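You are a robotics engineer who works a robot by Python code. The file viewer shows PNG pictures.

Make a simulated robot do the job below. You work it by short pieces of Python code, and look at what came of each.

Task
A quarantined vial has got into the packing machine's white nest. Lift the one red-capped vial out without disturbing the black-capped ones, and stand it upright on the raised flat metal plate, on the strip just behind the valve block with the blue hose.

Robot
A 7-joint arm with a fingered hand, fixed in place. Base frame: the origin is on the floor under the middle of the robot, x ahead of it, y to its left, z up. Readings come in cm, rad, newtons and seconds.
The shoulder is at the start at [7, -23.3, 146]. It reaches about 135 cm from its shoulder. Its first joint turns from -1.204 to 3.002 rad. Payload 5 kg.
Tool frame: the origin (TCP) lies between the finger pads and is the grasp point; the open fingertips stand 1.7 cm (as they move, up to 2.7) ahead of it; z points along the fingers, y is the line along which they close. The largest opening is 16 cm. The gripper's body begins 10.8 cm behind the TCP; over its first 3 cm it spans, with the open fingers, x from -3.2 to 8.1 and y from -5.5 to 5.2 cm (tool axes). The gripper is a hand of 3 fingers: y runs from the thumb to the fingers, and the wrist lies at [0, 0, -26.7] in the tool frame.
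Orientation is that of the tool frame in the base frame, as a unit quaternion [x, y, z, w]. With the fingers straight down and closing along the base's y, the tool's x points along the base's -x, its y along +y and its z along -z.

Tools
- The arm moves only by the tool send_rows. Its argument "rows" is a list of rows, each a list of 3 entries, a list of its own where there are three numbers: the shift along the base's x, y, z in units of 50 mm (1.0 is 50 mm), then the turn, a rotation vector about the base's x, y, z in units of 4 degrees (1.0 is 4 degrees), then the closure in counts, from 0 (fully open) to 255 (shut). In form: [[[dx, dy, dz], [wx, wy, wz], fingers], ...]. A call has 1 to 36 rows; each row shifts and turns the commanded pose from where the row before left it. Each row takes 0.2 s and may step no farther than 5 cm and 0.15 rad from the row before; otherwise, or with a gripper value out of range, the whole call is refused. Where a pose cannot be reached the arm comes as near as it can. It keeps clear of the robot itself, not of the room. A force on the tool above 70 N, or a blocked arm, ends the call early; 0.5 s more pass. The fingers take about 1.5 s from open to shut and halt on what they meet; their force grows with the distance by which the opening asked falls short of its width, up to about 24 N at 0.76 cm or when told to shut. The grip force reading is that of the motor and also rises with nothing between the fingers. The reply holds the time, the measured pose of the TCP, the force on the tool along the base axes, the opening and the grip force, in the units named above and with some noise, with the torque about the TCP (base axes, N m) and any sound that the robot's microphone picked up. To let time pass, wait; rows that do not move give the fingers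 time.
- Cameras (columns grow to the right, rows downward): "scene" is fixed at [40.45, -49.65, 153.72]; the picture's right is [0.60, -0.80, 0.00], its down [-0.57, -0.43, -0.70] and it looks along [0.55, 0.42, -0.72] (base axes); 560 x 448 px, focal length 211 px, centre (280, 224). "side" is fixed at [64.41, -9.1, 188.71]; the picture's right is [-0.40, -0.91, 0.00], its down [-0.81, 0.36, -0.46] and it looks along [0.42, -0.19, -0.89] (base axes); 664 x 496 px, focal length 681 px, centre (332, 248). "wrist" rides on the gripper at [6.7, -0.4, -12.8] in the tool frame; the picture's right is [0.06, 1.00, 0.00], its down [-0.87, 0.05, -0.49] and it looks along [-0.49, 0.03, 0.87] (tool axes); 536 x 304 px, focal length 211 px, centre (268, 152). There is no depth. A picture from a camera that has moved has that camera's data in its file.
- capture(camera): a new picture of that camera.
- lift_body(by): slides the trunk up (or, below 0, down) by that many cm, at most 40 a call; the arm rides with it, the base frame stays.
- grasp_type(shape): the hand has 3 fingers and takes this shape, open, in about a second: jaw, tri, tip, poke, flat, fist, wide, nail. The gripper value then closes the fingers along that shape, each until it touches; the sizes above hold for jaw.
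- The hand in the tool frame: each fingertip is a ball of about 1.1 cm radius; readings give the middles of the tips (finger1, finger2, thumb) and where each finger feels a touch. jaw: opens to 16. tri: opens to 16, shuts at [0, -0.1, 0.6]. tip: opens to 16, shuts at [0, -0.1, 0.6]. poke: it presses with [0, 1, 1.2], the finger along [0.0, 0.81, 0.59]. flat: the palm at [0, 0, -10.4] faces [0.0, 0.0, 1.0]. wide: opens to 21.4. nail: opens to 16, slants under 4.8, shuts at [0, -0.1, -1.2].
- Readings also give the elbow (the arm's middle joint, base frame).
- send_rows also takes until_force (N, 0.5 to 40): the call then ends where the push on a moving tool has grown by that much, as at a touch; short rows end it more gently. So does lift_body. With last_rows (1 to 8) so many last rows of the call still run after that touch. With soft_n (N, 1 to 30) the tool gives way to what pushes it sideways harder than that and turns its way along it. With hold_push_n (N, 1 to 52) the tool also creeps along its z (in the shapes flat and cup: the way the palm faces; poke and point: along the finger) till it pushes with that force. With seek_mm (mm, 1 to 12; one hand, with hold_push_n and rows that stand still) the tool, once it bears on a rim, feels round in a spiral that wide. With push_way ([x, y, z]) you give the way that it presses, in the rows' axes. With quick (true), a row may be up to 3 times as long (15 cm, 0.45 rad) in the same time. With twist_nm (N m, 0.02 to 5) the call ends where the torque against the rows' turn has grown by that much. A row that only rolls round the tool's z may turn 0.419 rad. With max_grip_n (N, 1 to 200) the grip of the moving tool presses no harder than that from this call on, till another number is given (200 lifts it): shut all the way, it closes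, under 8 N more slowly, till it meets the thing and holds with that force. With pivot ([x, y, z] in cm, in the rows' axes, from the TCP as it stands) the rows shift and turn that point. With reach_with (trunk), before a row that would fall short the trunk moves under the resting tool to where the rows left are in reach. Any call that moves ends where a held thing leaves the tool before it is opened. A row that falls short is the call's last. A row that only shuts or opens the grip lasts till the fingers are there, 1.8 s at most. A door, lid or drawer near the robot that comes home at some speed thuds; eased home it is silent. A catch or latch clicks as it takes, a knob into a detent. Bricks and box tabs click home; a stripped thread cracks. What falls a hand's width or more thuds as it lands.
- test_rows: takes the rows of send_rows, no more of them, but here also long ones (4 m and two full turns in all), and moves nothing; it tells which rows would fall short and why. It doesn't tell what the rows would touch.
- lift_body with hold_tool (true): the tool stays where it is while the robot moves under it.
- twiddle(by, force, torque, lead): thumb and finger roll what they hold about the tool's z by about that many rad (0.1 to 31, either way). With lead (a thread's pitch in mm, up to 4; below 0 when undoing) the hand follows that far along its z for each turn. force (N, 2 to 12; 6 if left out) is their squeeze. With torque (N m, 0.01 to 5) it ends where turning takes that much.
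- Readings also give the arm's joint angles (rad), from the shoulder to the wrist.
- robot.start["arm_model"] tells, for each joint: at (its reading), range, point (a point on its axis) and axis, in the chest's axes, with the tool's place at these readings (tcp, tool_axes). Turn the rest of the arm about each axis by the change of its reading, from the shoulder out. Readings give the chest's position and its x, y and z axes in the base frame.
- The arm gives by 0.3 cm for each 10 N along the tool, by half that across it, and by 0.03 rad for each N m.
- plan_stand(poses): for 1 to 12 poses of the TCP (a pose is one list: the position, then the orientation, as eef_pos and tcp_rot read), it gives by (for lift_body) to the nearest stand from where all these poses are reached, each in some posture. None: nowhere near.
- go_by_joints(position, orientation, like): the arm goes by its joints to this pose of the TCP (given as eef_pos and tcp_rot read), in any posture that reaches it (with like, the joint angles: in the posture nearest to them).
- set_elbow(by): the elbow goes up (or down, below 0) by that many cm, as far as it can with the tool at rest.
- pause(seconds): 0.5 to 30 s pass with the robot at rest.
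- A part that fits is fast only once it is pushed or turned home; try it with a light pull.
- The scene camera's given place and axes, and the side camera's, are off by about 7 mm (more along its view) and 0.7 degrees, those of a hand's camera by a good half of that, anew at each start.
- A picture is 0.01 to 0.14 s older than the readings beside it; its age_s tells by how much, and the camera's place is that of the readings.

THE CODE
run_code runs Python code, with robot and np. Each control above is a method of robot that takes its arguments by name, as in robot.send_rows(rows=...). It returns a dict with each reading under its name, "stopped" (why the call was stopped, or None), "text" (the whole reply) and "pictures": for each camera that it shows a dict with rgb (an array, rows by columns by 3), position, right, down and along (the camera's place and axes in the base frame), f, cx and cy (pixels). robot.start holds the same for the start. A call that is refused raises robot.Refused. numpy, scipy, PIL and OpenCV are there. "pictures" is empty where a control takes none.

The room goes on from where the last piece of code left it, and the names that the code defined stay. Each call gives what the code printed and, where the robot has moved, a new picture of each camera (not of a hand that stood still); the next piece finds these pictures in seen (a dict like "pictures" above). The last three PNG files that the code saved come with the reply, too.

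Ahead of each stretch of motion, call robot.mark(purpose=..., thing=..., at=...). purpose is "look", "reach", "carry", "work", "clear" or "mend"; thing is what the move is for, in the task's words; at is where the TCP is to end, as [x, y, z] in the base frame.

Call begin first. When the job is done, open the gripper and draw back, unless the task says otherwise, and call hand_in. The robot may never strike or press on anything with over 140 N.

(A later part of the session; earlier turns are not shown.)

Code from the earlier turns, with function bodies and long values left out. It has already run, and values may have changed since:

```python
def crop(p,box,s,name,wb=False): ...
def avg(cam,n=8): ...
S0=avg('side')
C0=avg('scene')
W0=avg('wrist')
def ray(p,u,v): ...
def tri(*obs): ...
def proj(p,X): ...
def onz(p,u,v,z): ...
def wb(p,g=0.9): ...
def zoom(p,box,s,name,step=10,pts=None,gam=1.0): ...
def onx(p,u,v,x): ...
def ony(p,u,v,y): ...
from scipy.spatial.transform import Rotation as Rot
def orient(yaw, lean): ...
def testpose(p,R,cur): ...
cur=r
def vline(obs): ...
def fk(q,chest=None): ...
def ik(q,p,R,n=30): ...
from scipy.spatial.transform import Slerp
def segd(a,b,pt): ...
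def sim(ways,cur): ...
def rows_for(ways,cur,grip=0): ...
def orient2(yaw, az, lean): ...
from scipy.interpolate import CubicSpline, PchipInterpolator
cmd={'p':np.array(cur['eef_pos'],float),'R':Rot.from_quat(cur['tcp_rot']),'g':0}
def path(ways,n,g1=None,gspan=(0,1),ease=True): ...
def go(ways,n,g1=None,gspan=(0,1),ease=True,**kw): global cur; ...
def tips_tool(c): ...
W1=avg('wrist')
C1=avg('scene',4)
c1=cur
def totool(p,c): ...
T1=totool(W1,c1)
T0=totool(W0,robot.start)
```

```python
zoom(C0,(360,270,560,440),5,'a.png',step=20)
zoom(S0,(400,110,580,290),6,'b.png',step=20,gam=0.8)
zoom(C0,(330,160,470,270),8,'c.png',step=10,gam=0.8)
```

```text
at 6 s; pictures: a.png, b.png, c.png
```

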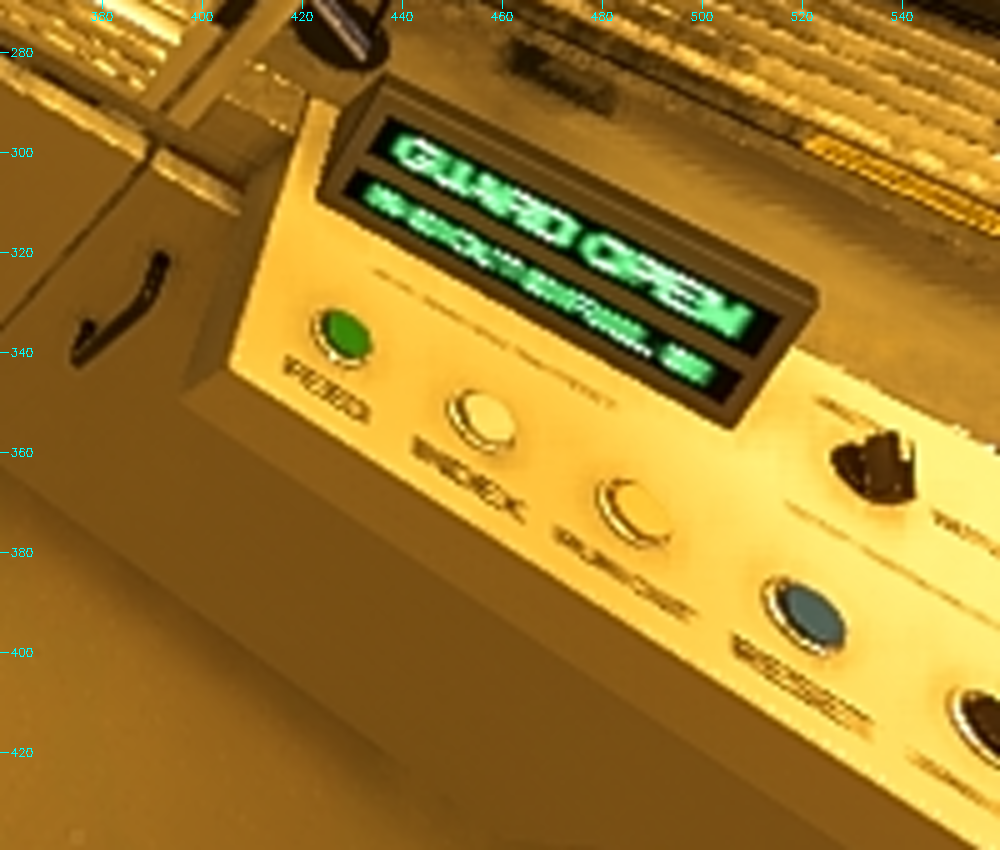

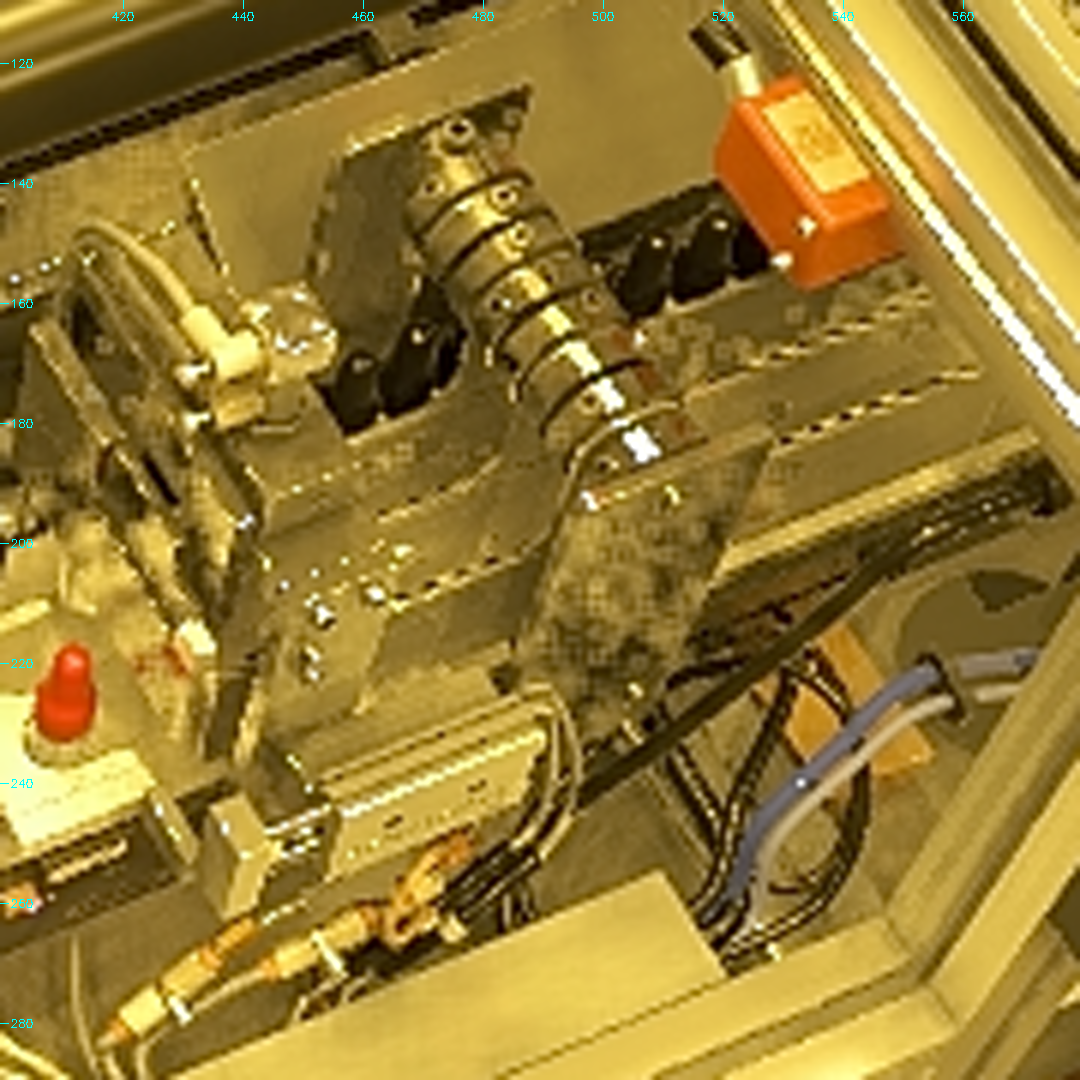

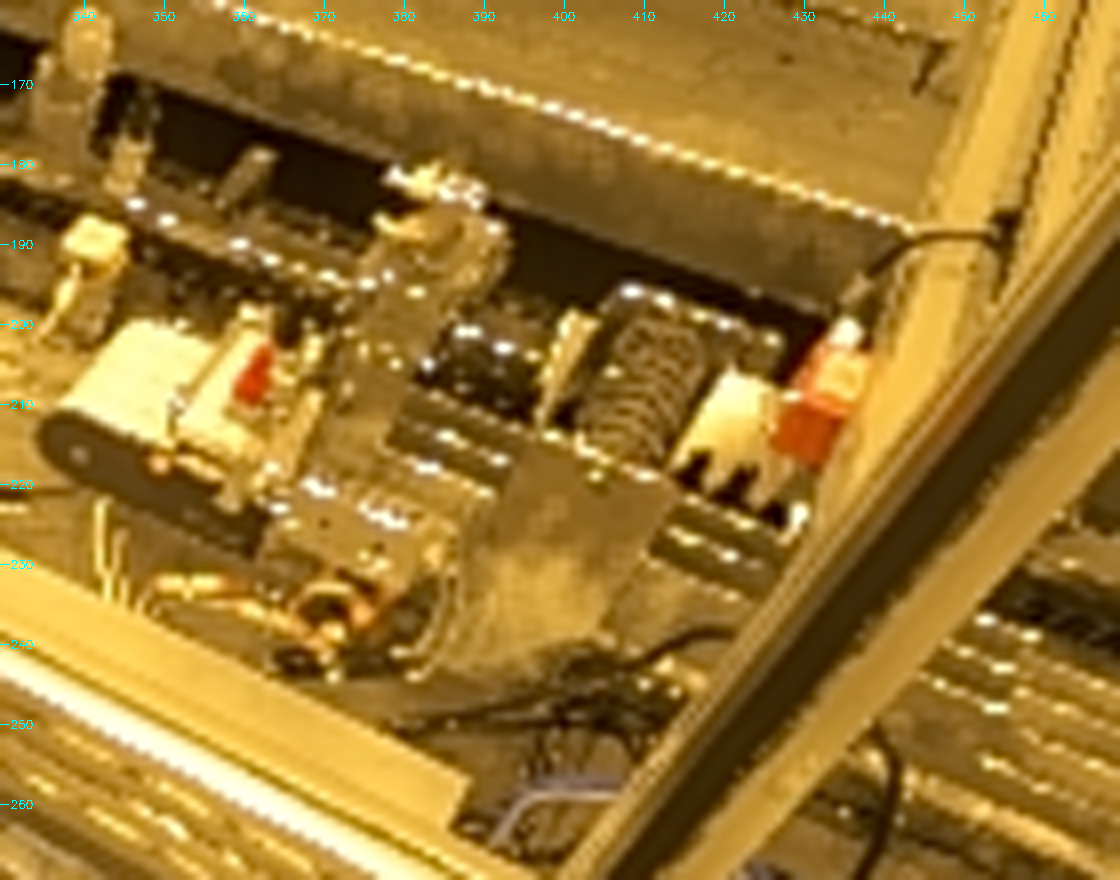

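```python
from scipy.optimize import least_squares
views={'S':S0,'C':C0,'W0':W0,'W1':W1}
OBS={
'redtop':{'S':(411.7,219),'C':(362.7,203.4),'W0':(73,218),'W1':(287,165.3)},
'holeBR':{'S':(242.7,258.5),'W1':(452.8,45)},
'cornBR':{'S':(267,239.3),'W1':(423.3,79.5)},
'screwR':{'S':(232.3,234.5),'W1':(473,67.5)},
'sensor':{'S':(311,212.3),'C':(341.3,189),'W1':(389,126.3)},
'axle':{'S':(378.7,273.5),'C':(339.3,216.2),'W1':(298.7,96.2)},
'led':{'S':(403,259.3),'C':(349.5,217.3),'W1':(281,120)},
'g1':{'S':(391,239),'W1':(299.8,135)},
'g2':{'S':(393.3,244),'W1':(296,132.3)},
'g3':{'S':(379.6,219),'W1':(318.3,148)},
'nestc':{'S':(403,249.5),'W1':(283.5,130.5)},
'green':{'C':(428.7,336.3),'W1':(98.3,153.7)},
'blue':{'C':(522,392.8),'W1':(83.3,196)},
'panelc':{'C':(405.3,343),'W1':(78,126.3)},
'cover':{'S':(353.3,322.5),'C':(318,223),'W1':(305,34.3)},
'cover2':{'S':(510,255),'C':(388.3,256.7)},
'os1':{'S':(533.8,147),'W1':(212.3,262)},
'os2':{'S':(530,153),'W1':(215.7,251.5)},
'olabel':{'S':(536,133),'C':(435,206),'W1':(217.5,270.3)},
'hBL':{'S':(164.3,289.5),'W0':(230,219.2)},
'hFL':{'S':(186.8,351.8),'W0':(228.9,192.4)},
'scr1':{'S':(169.4,437),'W0':(251,162),'C':(253.5,198)},
'scr2':{'S':(310.4,380.3),'W0':(171.4,156.7),'C':(291.3,218.5)},
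'knob':{'S':(248.7,309.3),'C':(293.5,174.3),'W0':(172,222)},
'cyl':{'S':(449.3,164.5),'C':(386.7,183.3),'W1':(271.5,253.5),'W0':(11,258)},
'gs1':{'S':(451.3,219),'W1':(248.5,185.5),'W0':(39,215.3)},
'gs2':{'S':(451.5,222),'W1':(248,180.2)},
'gs3':{'S':(453.3,211.7),'W1':(247.7,196.5),'W0':(31.5,222)},
'gs4':{'S':(462.3,208.5),'W1':(241.7,201.5),'W0':(25,221.5)},
'gtop':{'S':(440.5,196.5),'W1':(263,216)},
'brk':{'S':(321.8,282),'W1':(371.5,54.5)},
'band':{'S':(337,305),'W1':(330.3,40.3)},
}
def adj(p,x,wrist):
    q=dict(p);B=np.array([p['right'],p['down'],p['along']]).T
    q['position']=np.array(p['position'])+B@x[:3]
    B2=B@Rot.from_rotvec(x[3:6]).as_matrix();q['right'],q['down'],q['along']=B2.T
    q['cx']=p['cx']-.5;q['cy']=p['cy']-.5
    return q
def BA(extra=None):
    names=list(OBS);wv=[k for k in views if k[0]=='W']
    X0=np.array([tri(*[(views[k],*uv) for k,uv in OBS[n].items()])[0] for n in names])
    nc=18+6*len(wv)
    def cams(x):
        V={'S':adj(S0,x[:6],0),'C':adj(C0,x[6:12],0)}
        for i,k in enumerate(wv): V[k]=adj(views[k],x[12:18]+x[18+6*i:24+6*i],1)
        return V
    def res(x):
        V=cams(x);X=x[nc:].reshape(-1,3);r=[]
        for n,Xp in zip(names,X):
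            for k,uv in OBS[n].items(): r+=list((proj(V[k],Xp)-uv)/0.5)
        sg=np.r_[[.4,.4,.7,.008,.008,.008]*2,[.25,.25,.35,.005,.005,.005],[.05,.05,.05,.0015,.0015,.0015]*len(wv)]
        return np.r_[r,x[:nc]/sg]
    s=least_squares(res,np.r_[np.zeros(nc),X0.ravel()],loss='soft_l1')
    V=cams(s.x);X=dict(zip(names,s.x[nc:].reshape(-1,3)))
    print('cam',s.x[:18].reshape(3,6).round(4))
    for n in names: print(n,X[n].round(2),{k:(proj(V[k],X[n])-uv).round(1).tolist() for k,uv in OBS[n].items()})
    return V,X,s.x[12:18]
V,X,wx=BA()
```

```text
cam [[-0.2025 -0.0208  0.2126 -0.0025 -0.0028  0.0086]
 [ 0.1184  0.1174  0.6686 -0.005  -0.0012  0.0042]
 [ 0.1596 -0.1024 -0.4076  0.0037  0.0008  0.0052]]
redtop [104.06 -38.71 103.82] {'S': [0.3, 0.2], 'C': [-0.1, 0.0], 'W0': [0.2, 0.1], 'W1': [0.2, 0.2]}
holeBR [113.36 -15.08  93.73] {'S': [-0.0, 0.2], 'W1': [0.0, 0.1]}
cornBR [114.97 -19.8   93.74] {'S': [0.0, -0.1], 'W1': [-0.0, -0.1]}
screwR [117.2  -15.04  95.3 ] {'S': [0.1, -0.3], 'W1': [-0.0, -0.3]}
sensor [113.71 -26.98  98.96] {'S': [-0.1, 0.2], 'C': [0.0, 0.2], 'W1': [0.0, 0.3]}
axle [101.49 -32.62  95.9 ] {'S': [-0.2, 0.1], 'C': [-0.1, 0.1], 'W1': [-0.1, 0.2]}
led [101.35 -36.49  97.71] {'S': [0.0, 0.2], 'C': [0.0, 0.0], 'W1': [0.1, 0.2]}
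g1 [104.31 -35.83  99.6 ] {'S': [0.1, 0.0], 'W1': [0.1, 0.0]}
g2 [103.23 -35.6  100.11] {'S': [-0.1, -0.1], 'W1': [-0.1, -0.0]}
g3 [107.76 -35.57 100.25] {'S': [-0.1, -0.0], 'W1': [-0.1, 0.0]}
nestc [101.92 -36.64  99.71] {'S': [0.3, 0.3], 'W1': [0.5, 0.1]}
green [ 79.04 -71.23  90.48] {'C': [0.1, -0.1], 'W1': [-0.0, -0.1]}
blue [ 78.95 -91.11  90.3 ] {'C': [-0.1, 0.1], 'W1': [0.0, 0.1]}
panelc [ 74.03 -66.87  89.51] {'C': [0.2, -0.1], 'W1': [-0.0, -0.1]}
cover [ 97.41 -26.57  91.79] {'S': [-0.4, -0.2], 'C': [1.0, -0.0], 'W1': [-0.4, -0.2]}
cover2 [ 97.44 -54.07  91.83] {'S': [0.0, -0.1], 'C': [-0.2, 0.1]}
os1 [103.87 -56.66 111.19] {'S': [0.0, 0.0], 'W1': [0.0, 0.0]}
os2 [104.09 -56.67 109.51] {'S': [-0.0, -0.1], 'W1': [-0.1, -0.0]}
olabel [105.57 -57.92 111.66] {'S': [-0.1, -0.2], 'C': [-0.1, 0.1], 'W1': [-0.1, -0.0]}
hBL [113.46  -2.36  93.58] {'S': [0.0, 0.0], 'W0': [0.0, 0.0]}
hFL [102.59  -2.32  93.68] {'S': [0.1, 0.0], 'W0': [0.1, 0.1]}
scr1 [92.05  3.81 93.39] {'S': [0.1, -0.0], 'W0': [0.1, -0.0], 'C': [-0.0, -0.1]}
scr2 [ 91.39 -17.02  93.47] {'S': [-0.1, -0.2], 'W0': [-0.1, -0.5], 'C': [-0.1, -0.1]}
knob [ 98.81 -12.28 108.42] {'S': [-0.1, -0.1], 'C': [-0.0, -0.2], 'W0': [-0.2, -0.3]}
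cyl [104.72 -43.29 114.04] {'S': [-0.9, -0.4], 'C': [-0.0, -0.0], 'W1': [-1.2, -0.1], 'W0': [0.0, -0.0]}
gs1 [100.58 -42.72 106.56] {'S': [0.1, -0.1], 'W1': [-0.0, -0.2], 'W0': [-0.0, 0.3]}
gs2 [100.56 -42.9  105.58] {'S': [0.1, 0.1], 'W1': [0.1, 0.0]}
gs3 [100.7  -42.8  108.27] {'S': [0.0, 0.1], 'W1': [0.1, 0.1], 'W0': [-0.0, -0.1]}
gs4 [100.67 -44.17 108.26] {'S': [-0.1, -0.1], 'W1': [-0.1, -0.1], 'W0': [-0.0, 0.0]}
gtop [102.01 -41.13 111.33] {'S': [0.5, 0.3], 'W1': [0.6, 0.1]}
brk [100.38 -23.01 103.92] {'S': [0.0, -0.3], 'W1': [-0.1, -0.2]}
band [ 99.18 -24.76  96.44] {'S': [0.1, 0.3], 'W1': [0.2, 0.1]}
at 6 s; pictures: none, as the robot has not moved
```

```python
S,Cc,Wa,Wb=V['S'],V['C'],V['W0'],V['W1']
print('bright',tri((S,432,216),(Wb,269,179),(Wa,54,220)))
print('edge end',tri((S,418,196),(Wb,296,189)))
print('upper front',tri((S,418,183),(Wb,297,203)))
print('upper back',tri((S,405.5,164.5),(Wb,314,213.5)))
print('fit top',tri((S,439,168.5),(Wb,277.5,248)), 'fit screw',tri((S,432,171.5),(Wb,285,243)),'low screw',tri((S,432,179.3),(Wb,282,225.3)))
print('low fit',tri((S,439,178),(Wb,275,230)))
print('block',tri((S,440.7,251.5),(Wb,244,151.5)),tri((S,440,242.5),(Wb,252.5,155.5)))
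print('post bottom',tri((S,436,236),(Wb,263,150)))
for z in (99.5,):
    print('nest',[onz(S,u,v,z) for u,v in [(380.5,207),(403,249),(425,240),(422,235),(409.3,231.5),(402,219.7),(394.7,206.8)]])
    print('nestW',[onz(Wb,u,v,z) for u,v in [(283.5,130.5),(268.5,146),(286,148.5),(297.5,156)]])
print('black',onz(S,396.5,195.3,103.8),ony(S,396.5,195.3,-38.7))
d=np.linalg.norm(X['redtop']-Wb['position']);print('dist',d,'cap dia',10*(d+1.5)/211,'top dia',6.7*d/211,'body',11.7*(d+3)/211)
d=np.linalg.norm(X['redtop']-S['position']);print('cap dia',10*(d+1.5)/681,'top',6.3*d/681,'body',12.5*(d+3)/681)
ax=[X['redtop']+[0,0,-k] for k in range(0,7)]
print([proj(Wb,a).round(1) for a in ax]);print([proj(S,a).round(1) for a in ax]);print([proj(Cc,a).round(1) for a in ax])
print('bracket top', [onx(S,u,v,100.4) for u,v in [(191,324),(272,292)]],[onx(S,u,v,100.0) for u,v in [(191,324),(272,292)]], onx(Wa,217,226,100.4), onx(Cc,280,168,100.4),onx(Cc,302,176,100.4))
zoom(Wb,(255,130,325,230),11,'a.png',pts=ax,gam=0.8)
zoom(S,(380,170,455,260),12,'b.png',pts=ax,gam=0.8)
```

```text
bright (array([102.38, -40.67, 105.98]), [0.06, 0.09, 0.07])
edge end (array([106.55, -40.38, 105.61]), [0.37, 0.37])
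upper front (array([107.38, -40.89, 107.32]), [0.1, 0.1])
upper back (array([110.48, -40.58, 107.88]), [0.03, 0.03])
fit top (array([104.66, -41.9 , 113.93]), [0.03, 0.03]) fit screw (array([104.83, -40.92, 113.66]), [0.05, 0.05]) low screw (array([104.95, -41.35, 111.31]), [0.01, 0.01])
low fit (array([104.51, -42.13, 111.74]), [0.01, 0.01])
block (array([ 97.56, -39.69, 104.61]), [0.05, 0.05]) (array([ 99.55, -40.89, 102.93]), [0.09, 0.09])
post bottom (array([102.78, -42.79,  97.79]), [0.0, 0.0])
nest [array([109.94, -36.87,  99.5 ]), array([102.15, -36.72,  99.5 ]), array([102.14, -40.36,  99.5 ]), array([103.07, -40.34,  99.5 ]), array([104.37, -38.9 ,  99.5 ]), array([106.62, -38.83,  99.5 ]), array([109.08, -38.84,  99.5 ])]
nestW [array([101.96, -36.77,  99.5 ]), array([102.08, -40.42,  99.5 ]), array([104.51, -39.11,  99.5 ]), array([107.  , -39.14,  99.5 ])]
black [108.57 -38.51 103.8 ] [108.85 -38.7  103.25]
dist 29.393727241205315 cap dia 1.4641576891566501 top dia 0.9333553199814011 body 1.796239851763517
cap dia 1.4622165319869287 top 0.9073197631693862 body 1.8553037046312382
[array([287.2, 165.5]), array([286.8, 160.5]), array([286.4, 155.7]), array([286. , 151.2]), array([285.6, 146.9]), array([285.3, 142.8]), array([284.9, 138.8])]
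[array([412. , 219.2]), array([411.3, 222.7]), array([410.7, 226. ]), array([410. , 229.4]), array([409.4, 232.6]), array([408.7, 235.8]), array([408.1, 239. ])]
[array([362.6, 203.4]), array([361.9, 205.6]), array([361.1, 207.6]), array([360.3, 209.7]), array([359.6, 211.7]), array([358.9, 213.6]), array([358.2, 215.6])]
bracket top [array([100.4 ,  -4.94, 107.35]), array([100.4 , -15.99, 107.03])] [array([100.  ,  -4.98, 108.26]), array([100.  , -15.91, 107.94])] [100.4   -2.76 107.75] [100.4   -4.69 107.49] [100.4  -15.13 107.87]
at 6 s; pictures: a.png, b.png
```

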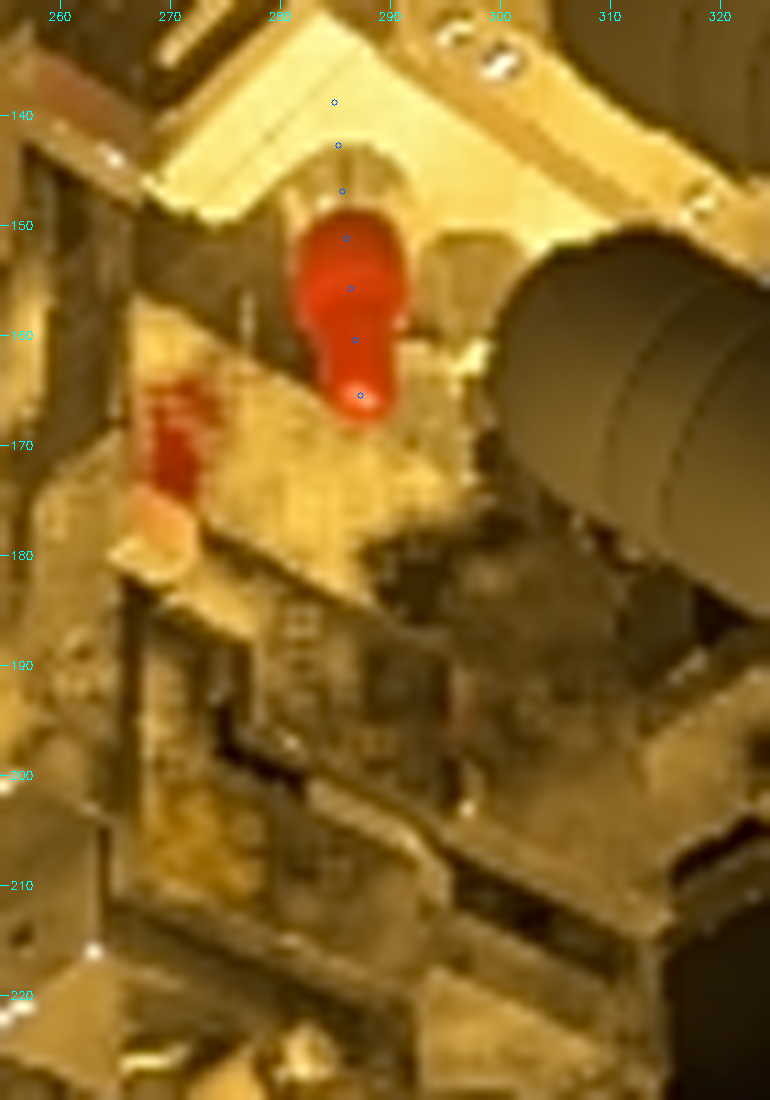

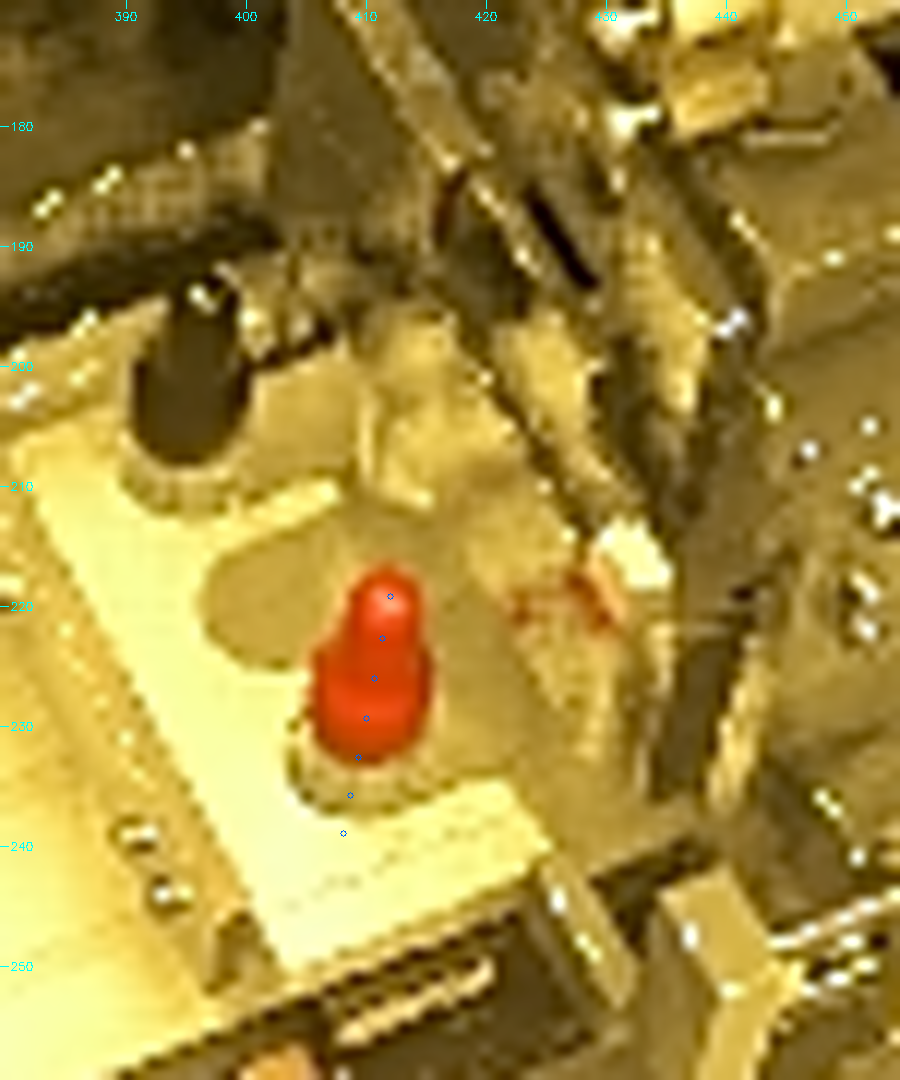

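```python
print('block',tri((S,440.7,251.5),(Wb,246,147)),tri((S,434,244.5),(Wb,255,151)),tri((S,440,242),(Wb,252,156)),tri((S,446,250),(Wb,243,151.5)))
robot.mark(purpose='reach',thing='red-capped vial',at=[103.8,-38.0,102.4])
G=orient2(-65,90,14)
go([([102.5,-35.0,108.5],G)],10,g1=219,gspan=(0,0.7))
c2=robot.pause(seconds=0.5) if False else cur
W2=avg('wrist');C2=avg('scene',6);S2=avg('side',2)
crop(W2,(0,0,536,304),3,'a.png')
zoom(W2,(215,100,345,240),8,'b.png',gam=0.7)
zoom(C2,(320,130,420,230),10,'c.png',gam=0.7)
```

```text
block (array([ 98.22, -40.4 , 102.67]), [0.04, 0.04]) (array([ 99.43, -39.93, 103.05]), [0.05, 0.05]) (array([ 99.5 , -40.86, 103.13]), [0.05, 0.05]) (array([ 98.14, -41.11, 102.91]), [0.07, 0.07])
time: 9.1
eef_pos: [102.36, -34.77, 108.56]
tcp_rot: [0.532, 0.838, -0.105, 0.062]
ft_force: [0.1, -0.2, -0.1]
wrist_torque: [-0.01, 0.0, 0.02]
gripper_width: 2.16
finger_force: 0.0
shape: tip
fingertips: [[1.48, 2.22, 0.69], [-1.5, 2.18, 0.59], [0.05, -2.24, 0.47]]
joint angles: [1.791, 0.271, -2.327, 0.867, -1.304, 0.398, 1.703]
elbow: [61.23, -35.72, 154.99]
joints allow a turn about the tool's z of: [1.396, -4.712]
trunk travel left (down, up): [-85.0, 9.0]
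chest position: [0.88, -0.54, 145.73]
chest axes: [[1.0, 0.0001, -0.0061], [-0.0001, 1.0, 0.0032], [0.0061, -0.0032, 1.0]]
at 9 s; pictures: scene, wrist, side, a.png, b.png, c.png
```

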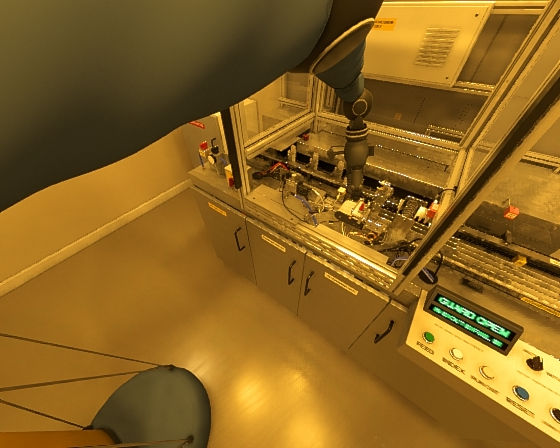

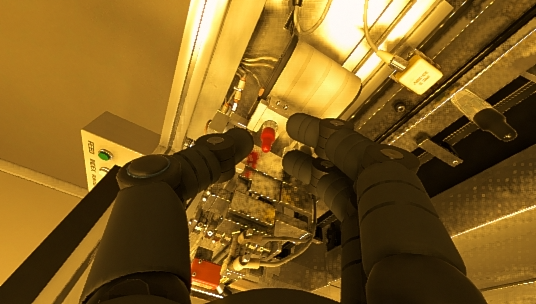

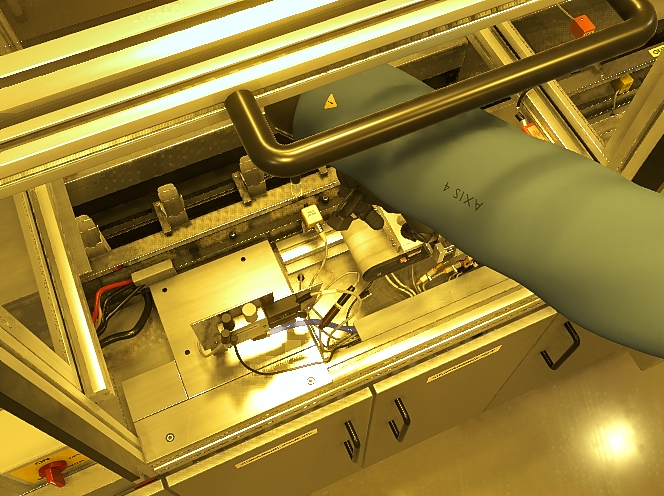

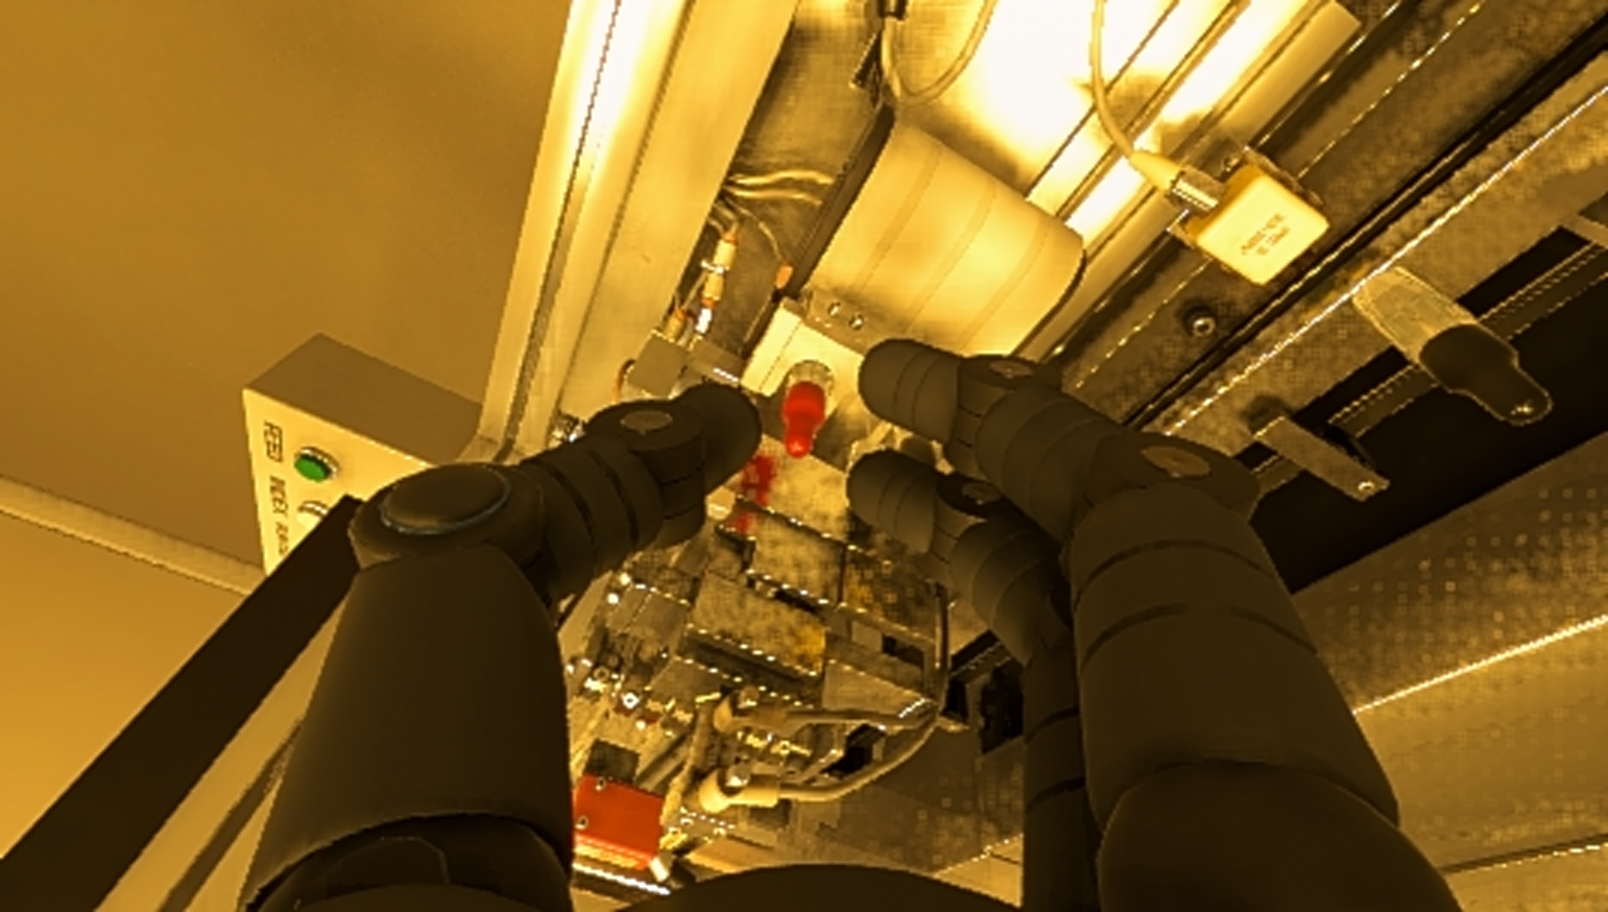

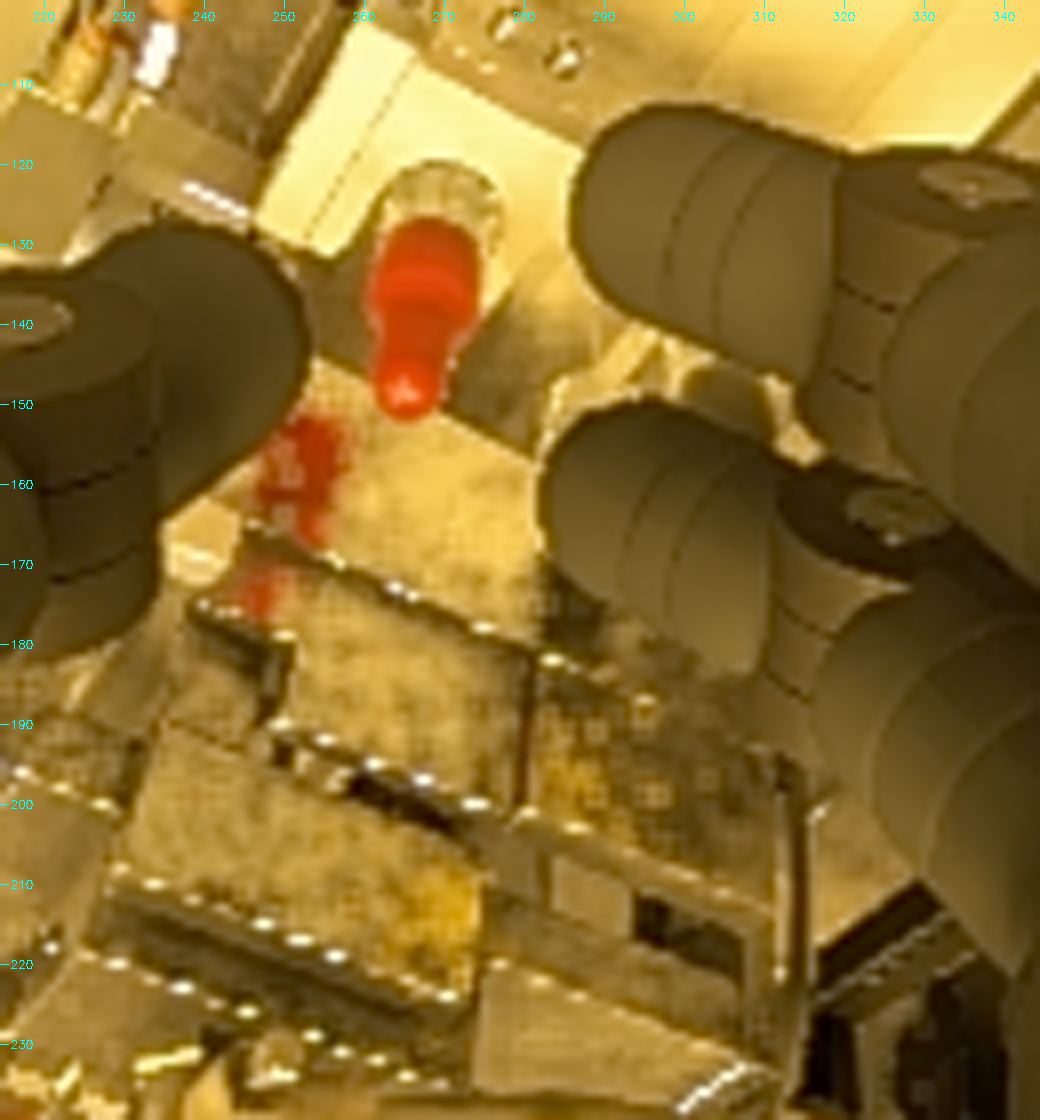

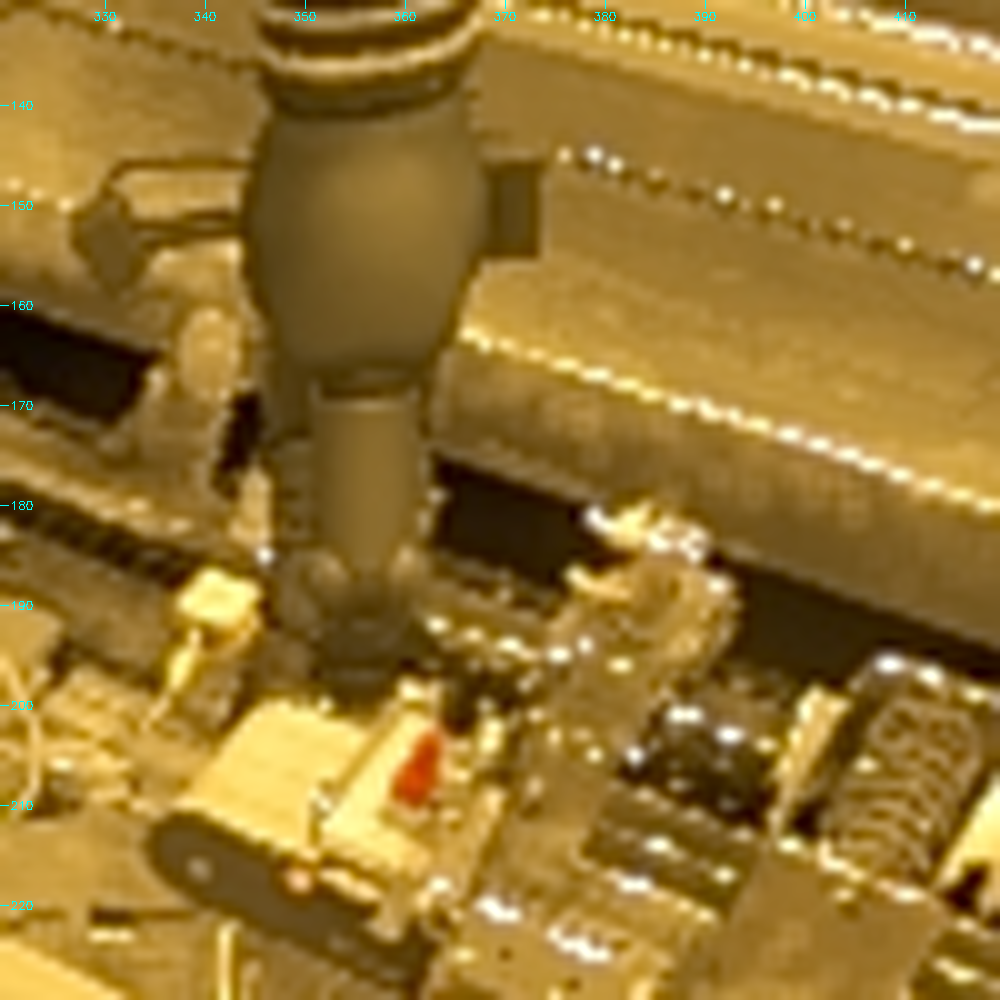

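```python
rs=[robot.capture(camera='wrist') for i in range(12)]
print(rs[0].keys())
pos=np.array([q['pictures']['wrist']['position'] for q in rs]);print(pos.mean(0),pos.std(0),W2['position'])
print(np.array([q['pictures']['wrist']['along'] for q in rs]).std(0))
if 'eef_pos' in rs[0]:
    print(np.mean([q['eef_pos'] for q in rs],0),np.std([q['eef_pos'] for q in rs],0),np.mean([q['fingertips'] for q in rs],0))
print(rs[0]['text'])
zoom(W2,(225,30,465,150),5,'a.png',step=10)
zoom(W2,(70,110,290,300),5,'b.png',step=10,gam=0.7)
zoom(W2,(280,100,440,230),7,'c.png',step=10,gam=0.6)
```

```text
dict_keys(['stopped', 'text', 'taken', 'pictures'])
[ 99.15 -25.88 119.68] [1.42108547e-14 0.00000000e+00 4.26325641e-14] [ 99.15 -25.88 119.68]
[0. 0. 0.]
taken
at 9 s; pictures: a.png, b.png, c.png
```

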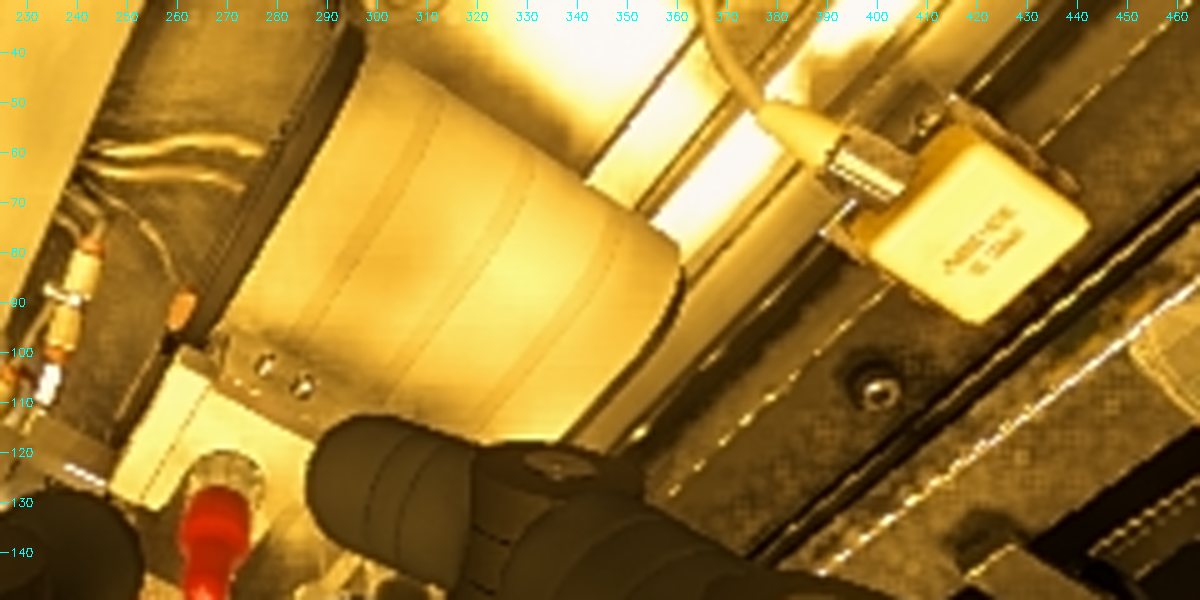

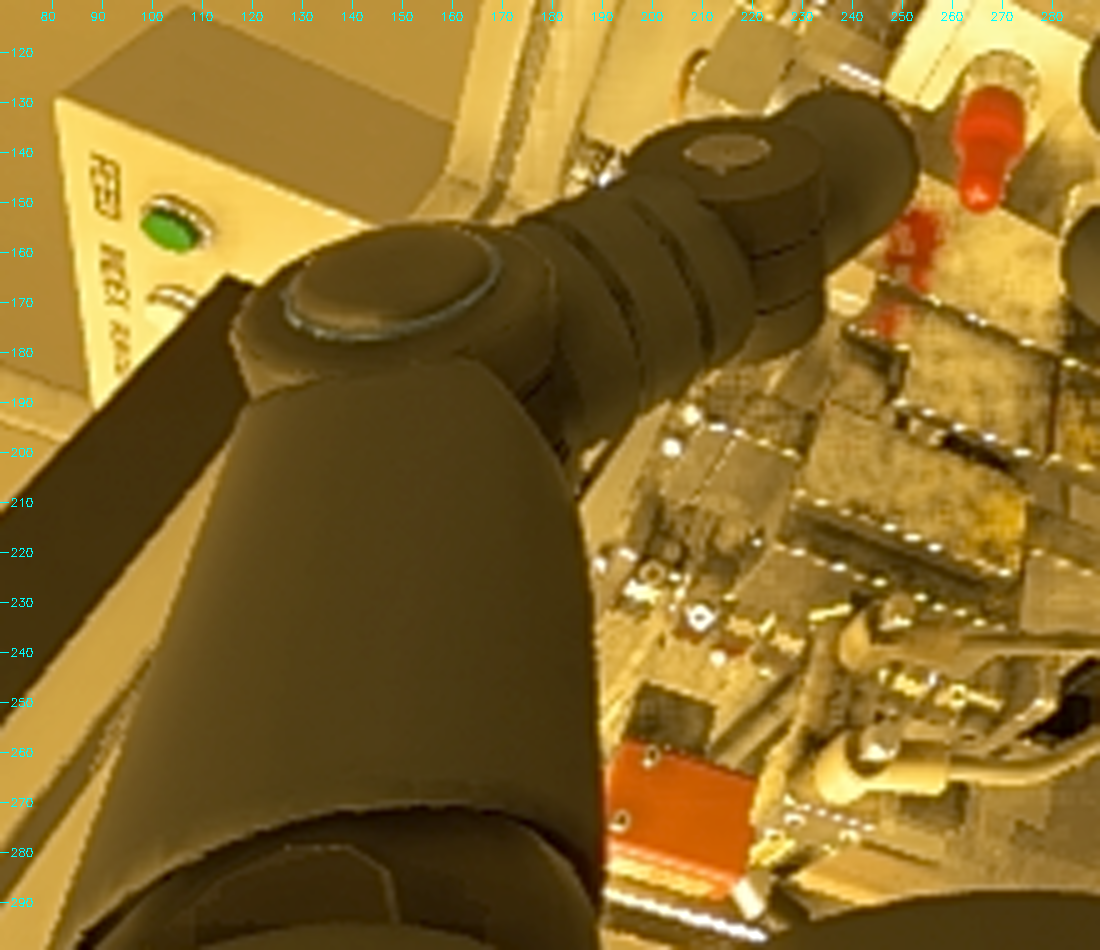

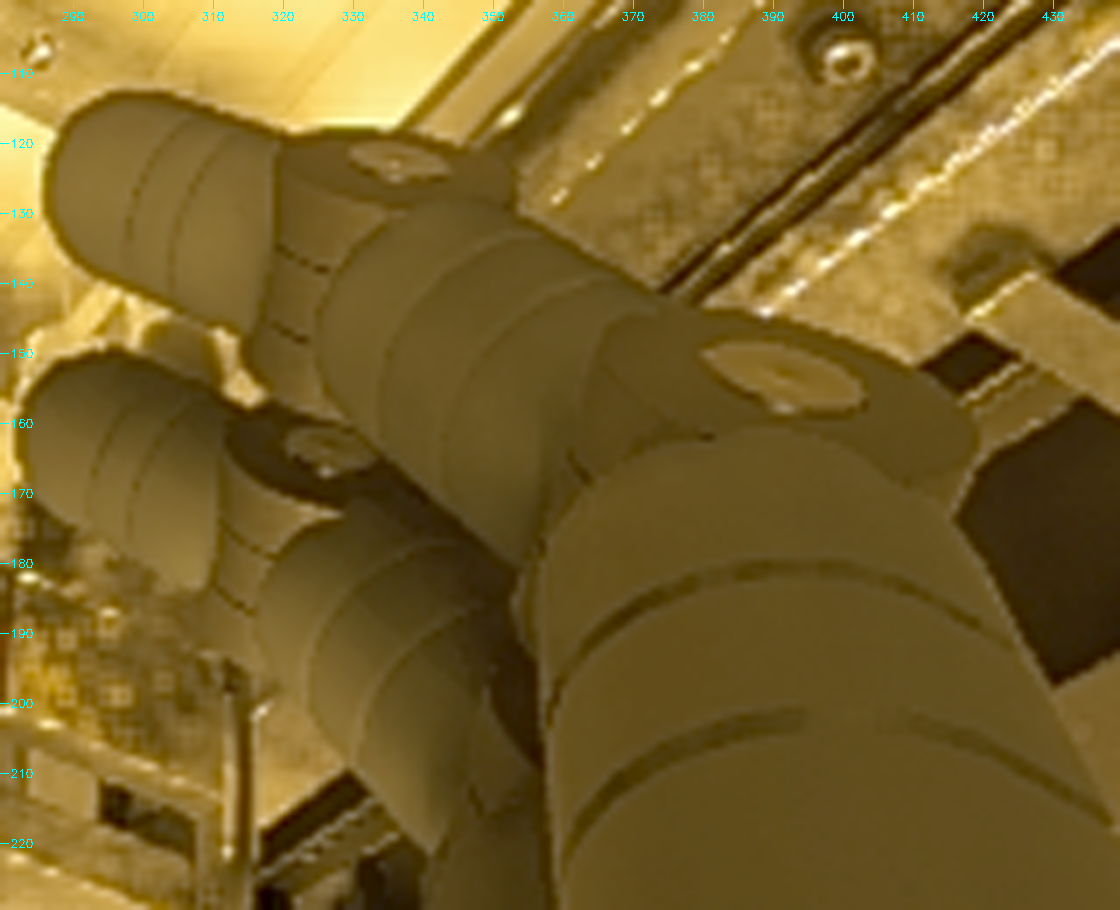

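```python
views['W2']=W2
add={'redtop':(265.2,147.6),'sensor':(420.7,77.5),'led':(261,91.7),'g1':(285,106.7),'g2':(277.7,102.7),'green':(103.3,155.7),'panelc':(81,129),'os1':(193.3,273.7),'os2':(200,260.7),'gtop':(228.7,208.3),'gs3':(208,192),'gs4':(203.8,198.8),'axle':(281.5,55.5)}
for k,v in add.items(): OBS[k]['W2']=v
OBS['screwR2']={'S':(324.8,198.3),'W2':(400.5,108)}
OBS['bright']={'S':(432,216),'W1':(269,179),'W2':(239,168)}
OBS['fitscrew']={'S':(432,171.5),'W1':(285,243),'W2':(245.3,257)}
OBS['lowscrew']={'S':(432,179.3),'W1':(282,225.3),'W2':(249,232)}
OBS['upfront']={'S':(418,183),'W1':(297,203),'W2':(280,201)}
OBS['nestr']={'S':(422,235),'W1':(274,149.5),'W2':(255,132)}
del OBS['gtop']['W2']
V,X,wx=BA()
T2=totool(V['W2'],cur)
print({k:np.round(v,3) for k,v in T2.items() if k!='rgb'})
print('tips proj',[proj(T2,t).round(1) for t in cur['fingertips']],'seen (300,126.5) (295,163) (239,141.8)')
print([ (1.1*211/((np.array(t)-T2['position'])@T2['along'])).round(1) for t in cur['fingertips']])
```

```text
cam [[-0.253   0.1061  0.3652 -0.0032 -0.0032  0.0074]
 [ 0.0055  0.0066  0.838  -0.0022 -0.0034  0.0018]
 [ 0.0521  0.0438 -0.9315  0.007   0.003   0.0031]]
redtop [103.53 -38.25 104.52] {'S': [0.4, 0.6], 'C': [-0.3, -0.1], 'W0': [0.1, 0.0], 'W1': [0.1, -0.1], 'W2': [0.2, 0.4]}
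holeBR [112.78 -14.88  94.49] {'S': [-0.0, 0.1], 'W1': [0.0, 0.1]}
cornBR [114.38 -19.54  94.47] {'S': [0.0, -0.1], 'W1': [-0.0, -0.1]}
screwR [116.58 -14.83  96.04] {'S': [0.1, -0.4], 'W1': [-0.0, -0.3]}
sensor [113.07 -26.61  99.72] {'S': [-0.2, 0.5], 'C': [-0.1, 0.1], 'W1': [0.4, -0.1], 'W2': [-0.1, 0.4]}
axle [101.23 -32.34  96.27] {'S': [-0.3, -0.1], 'C': [0.1, 0.5], 'W1': [0.2, 0.0], 'W2': [-0.3, 0.0]}
led [100.99 -36.16  98.32] {'S': [0.2, -0.1], 'C': [0.2, 0.1], 'W1': [0.2, 0.3], 'W2': [-0.0, -0.5]}
g1 [103.81 -35.4  100.36] {'S': [0.1, 0.1], 'W1': [0.2, -0.1], 'W2': [-0.0, 0.1]}
g2 [102.86 -35.26 100.65] {'S': [-0.0, -0.1], 'W1': [0.0, -0.3], 'W2': [-0.1, 0.1]}
g3 [107.26 -35.17 100.96] {'S': [-0.1, -0.0], 'W1': [-0.1, 0.0]}
nestc [101.43 -36.19 100.54] {'S': [0.4, 0.3], 'W1': [0.6, 0.1]}
green [ 78.91 -70.53  91.2 ] {'C': [0.1, -0.1], 'W1': [-0.2, -0.1], 'W2': [0.2, -0.0]}
blue [ 78.9  -90.22  90.93] {'C': [-0.1, 0.1], 'W1': [0.0, 0.2]}
panelc [ 73.97 -66.29  90.17] {'C': [0.2, -0.0], 'W1': [0.3, -0.1], 'W2': [-0.3, -0.0]}
cover [ 97.03 -26.3   92.49] {'S': [-0.4, -0.1], 'C': [1.0, -0.0], 'W1': [-0.3, -0.2]}
cover2 [ 97.11 -53.52  92.53] {'S': [0.0, -0.1], 'C': [-0.2, 0.1]}
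os1 [103.49 -56.11 111.65] {'S': [0.1, 0.2], 'W1': [-0.0, -0.2], 'W2': [0.2, 0.4]}
os2 [103.73 -56.13 109.97] {'S': [-0.0, -0.0], 'W1': [-0.0, -0.2], 'W2': [-0.0, 0.2]}
olabel [105.19 -57.35 112.13] {'S': [-0.0, -0.2], 'C': [-0.1, 0.1], 'W1': [-0.1, -0.0]}
hBL [112.98  -2.26  94.12] {'S': [-0.0, -0.0], 'W0': [-0.1, -0.0]}
hFL [102.19  -2.24  94.22] {'S': [0.1, 0.0], 'W0': [0.1, 0.1]}
scr1 [91.71  3.82 93.98] {'S': [0.0, 0.1], 'W0': [0.0, 0.1], 'C': [0.1, 0.0]}
scr2 [ 91.05 -16.84  94.16] {'S': [-0.0, -0.1], 'W0': [-0.0, -0.3], 'C': [-0.1, -0.1]}
knob [ 98.4  -12.13 108.99] {'S': [-0.1, -0.1], 'C': [0.0, -0.3], 'W0': [-0.1, -0.4]}
cyl [104.28 -42.84 114.57] {'S': [-0.6, -0.4], 'C': [-0.0, -0.2], 'W1': [-1.1, -0.0], 'W0': [0.1, -0.2]}
gs1 [100.16 -42.23 107.23] {'S': [0.1, -0.0], 'W1': [-0.1, -0.2], 'W0': [0.0, 0.4]}
gs2 [100.14 -42.42 106.25] {'S': [0.1, 0.1], 'W1': [0.1, 0.1]}
gs3 [100.26 -42.3  108.94] {'S': [0.1, 0.1], 'W1': [0.1, 0.2], 'W0': [-0.1, -0.0], 'W2': [0.0, -0.1]}
gs4 [100.24 -43.66 108.91] {'S': [-0.0, -0.0], 'W1': [-0.1, -0.0], 'W0': [-0.0, 0.1], 'W2': [0.0, -0.0]}
gtop [101.57 -40.67 111.94] {'S': [0.6, 0.4], 'W1': [0.6, 0.1]}
brk [100.06 -22.79 104.39] {'S': [0.0, -0.5], 'W1': [-0.1, -0.2]}
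band [ 98.85 -24.52  96.94] {'S': [0.2, 0.3], 'W1': [0.2, 0.1]}
screwR2 [116.11 -30.22  96.93] {'S': [0.1, -0.1], 'W2': [0.0, -0.1]}
bright [101.99 -40.3  106.5 ] {'S': [-0.1, 0.1], 'W1': [-0.2, 0.2], 'W2': [0.1, -0.1]}
fitscrew [104.41 -40.5  114.12] {'S': [-0.2, -0.0], 'W1': [-0.3, -0.6], 'W2': [0.1, 0.3]}
lowscrew [104.43 -40.84 111.99] {'S': [0.0, 0.1], 'W1': [-0.0, 0.4], 'W2': [0.1, -0.2]}
upfront [106.73 -40.33 108.2 ] {'S': [-0.5, -0.1], 'W1': [-0.8, 0.8], 'W2': [0.1, -0.4]}
nestr [102.39 -39.67 100.86] {'S': [-0.1, -0.3], 'W1': [-0.3, 0.4], 'W2': [0.0, -0.7]}
{'position': array([  7.184,  -0.408, -13.758]), 'right': array([ 0.059,  0.998, -0.005]), 'down': array([-0.873,  0.049, -0.485]), 'along': array([-0.484,  0.033,  0.874]), 'f': np.float64(211.2), 'cx': np.float64(267.5), 'cy': np.float64(151.5), 'age_s': np.float64(0.043)}
tips proj [array([297.6, 125.5]), array([292.5, 160.8]), array([236.5, 141.3])] seen (300,126.5) (295,163) (239,141.8)
[np.float64(15.0), np.float64(13.8), np.float64(14.7)]
at 9 s; pictures: none, as the robot has not moved
```

```python
from scipy.ndimage import map_coordinates, gaussian_filter
print(totool(W2,cur)['position'], totool(cur['pictures']['wrist'],cur)['position'] if cur['pictures'] else None)
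NOM=dict(position=np.array([6.7,-0.4,-12.8]),right=np.array([0.062,0.998,0.]),down=np.array([-0.868,0.054,-0.493]),along=np.array([-0.492,0.030,0.870]),f=211.2,cx=268.,cy=152.)
def sil(p,c,r,a0,a1,n=12):
    g=np.array(p['rgb']).astype(float)[...,:2].mean(2);out=[]
    for a in np.radians(np.linspace(a0,a1,n)):
        t=np.arange(r-4,r+4,0.1);v=map_coordinates(g,[c[1]+t*np.sin(a),c[0]+t*np.cos(a)],order=3)
        d=np.gradient(gaussian_filter(v,3));k=np.argmax(d)
        if d[k]>2: out.append((c[0]+t[k]*np.cos(a),c[1]+t[k]*np.sin(a)))
    return np.array(out)
SIL=[]
for p,c,spec in [(W2,cur,[((300,126.5),14.2,115,275),((295,163),13.3,170,270),((239,141.8),14.5,-95,25)]),
                 (W1,c1,[((319,127.5),14.5,130,275),((313,163.5),13.5,190,275),((220,141.5),14.7,-100,-20)]),
                 (W0,robot.start,[((394,134),16,170,290),((381,168),14.5,170,265),((145,137),15.5,-130,-10)])]:
    for i,(cc,r,a0,a1) in enumerate(spec):
        s=sil(p,cc,r,a0,a1);SIL.append((np.array(c['fingertips'][i]),s,i))
def silres(x,rr):
    T=adj(NOM,x,1);out=[]
    for c,s,i in SIL:
        e=[]
        for u,v in s:
            o,d=ray(T,u,v);e.append(np.linalg.norm(np.cross(c-o,d))-rr[i==2 and 1 or 0])
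        out.append(np.array(e))
    return out
s=least_squares(lambda x:np.r_[np.concatenate(silres(x[:6],x[6:]))/0.12,x[:6]/[.25,.25,.35,.005,.005,.005]],np.r_[np.zeros(6),1.1,1.1],loss='soft_l1')
print(s.x.round(4));print([(len(e),e.mean().round(2),e.std().round(2)) for e in silres(s.x[:6],s.x[6:])])
T=adj(NOM,s.x[:6],1)
zoom(dict(T,rgb=W2['rgb']),(215,100,345,200),8,'a.png',gam=0.7,pts=cur['fingertips'])
zoom(dict(T,rgb=W0['rgb']),(100,100,430,200),4,'b.png',gam=0.7,pts=robot.start['fingertips'])
```

```text
[  6.78085107  -0.46417606 -12.91492158] None
[-0.0091 -0.1787 -0.7311  0.0021 -0.0022 -0.      1.038   1.1999]
[(12, np.float64(0.01), np.float64(0.02)), (12, np.float64(0.01), np.float64(0.01)), (12, np.float64(-0.0), np.float64(0.08)), (12, np.float64(0.04), np.float64(0.05)), (12, np.float64(-0.0), np.float64(0.05)), (10, np.float64(0.1), np.float64(0.11)), (12, np.float64(-0.02), np.float64(0.01)), (12, np.float64(-0.02), np.float64(0.02)), (12, np.float64(-0.04), np.float64(0.05))]
at 9 s; pictures: a.png, b.png
```

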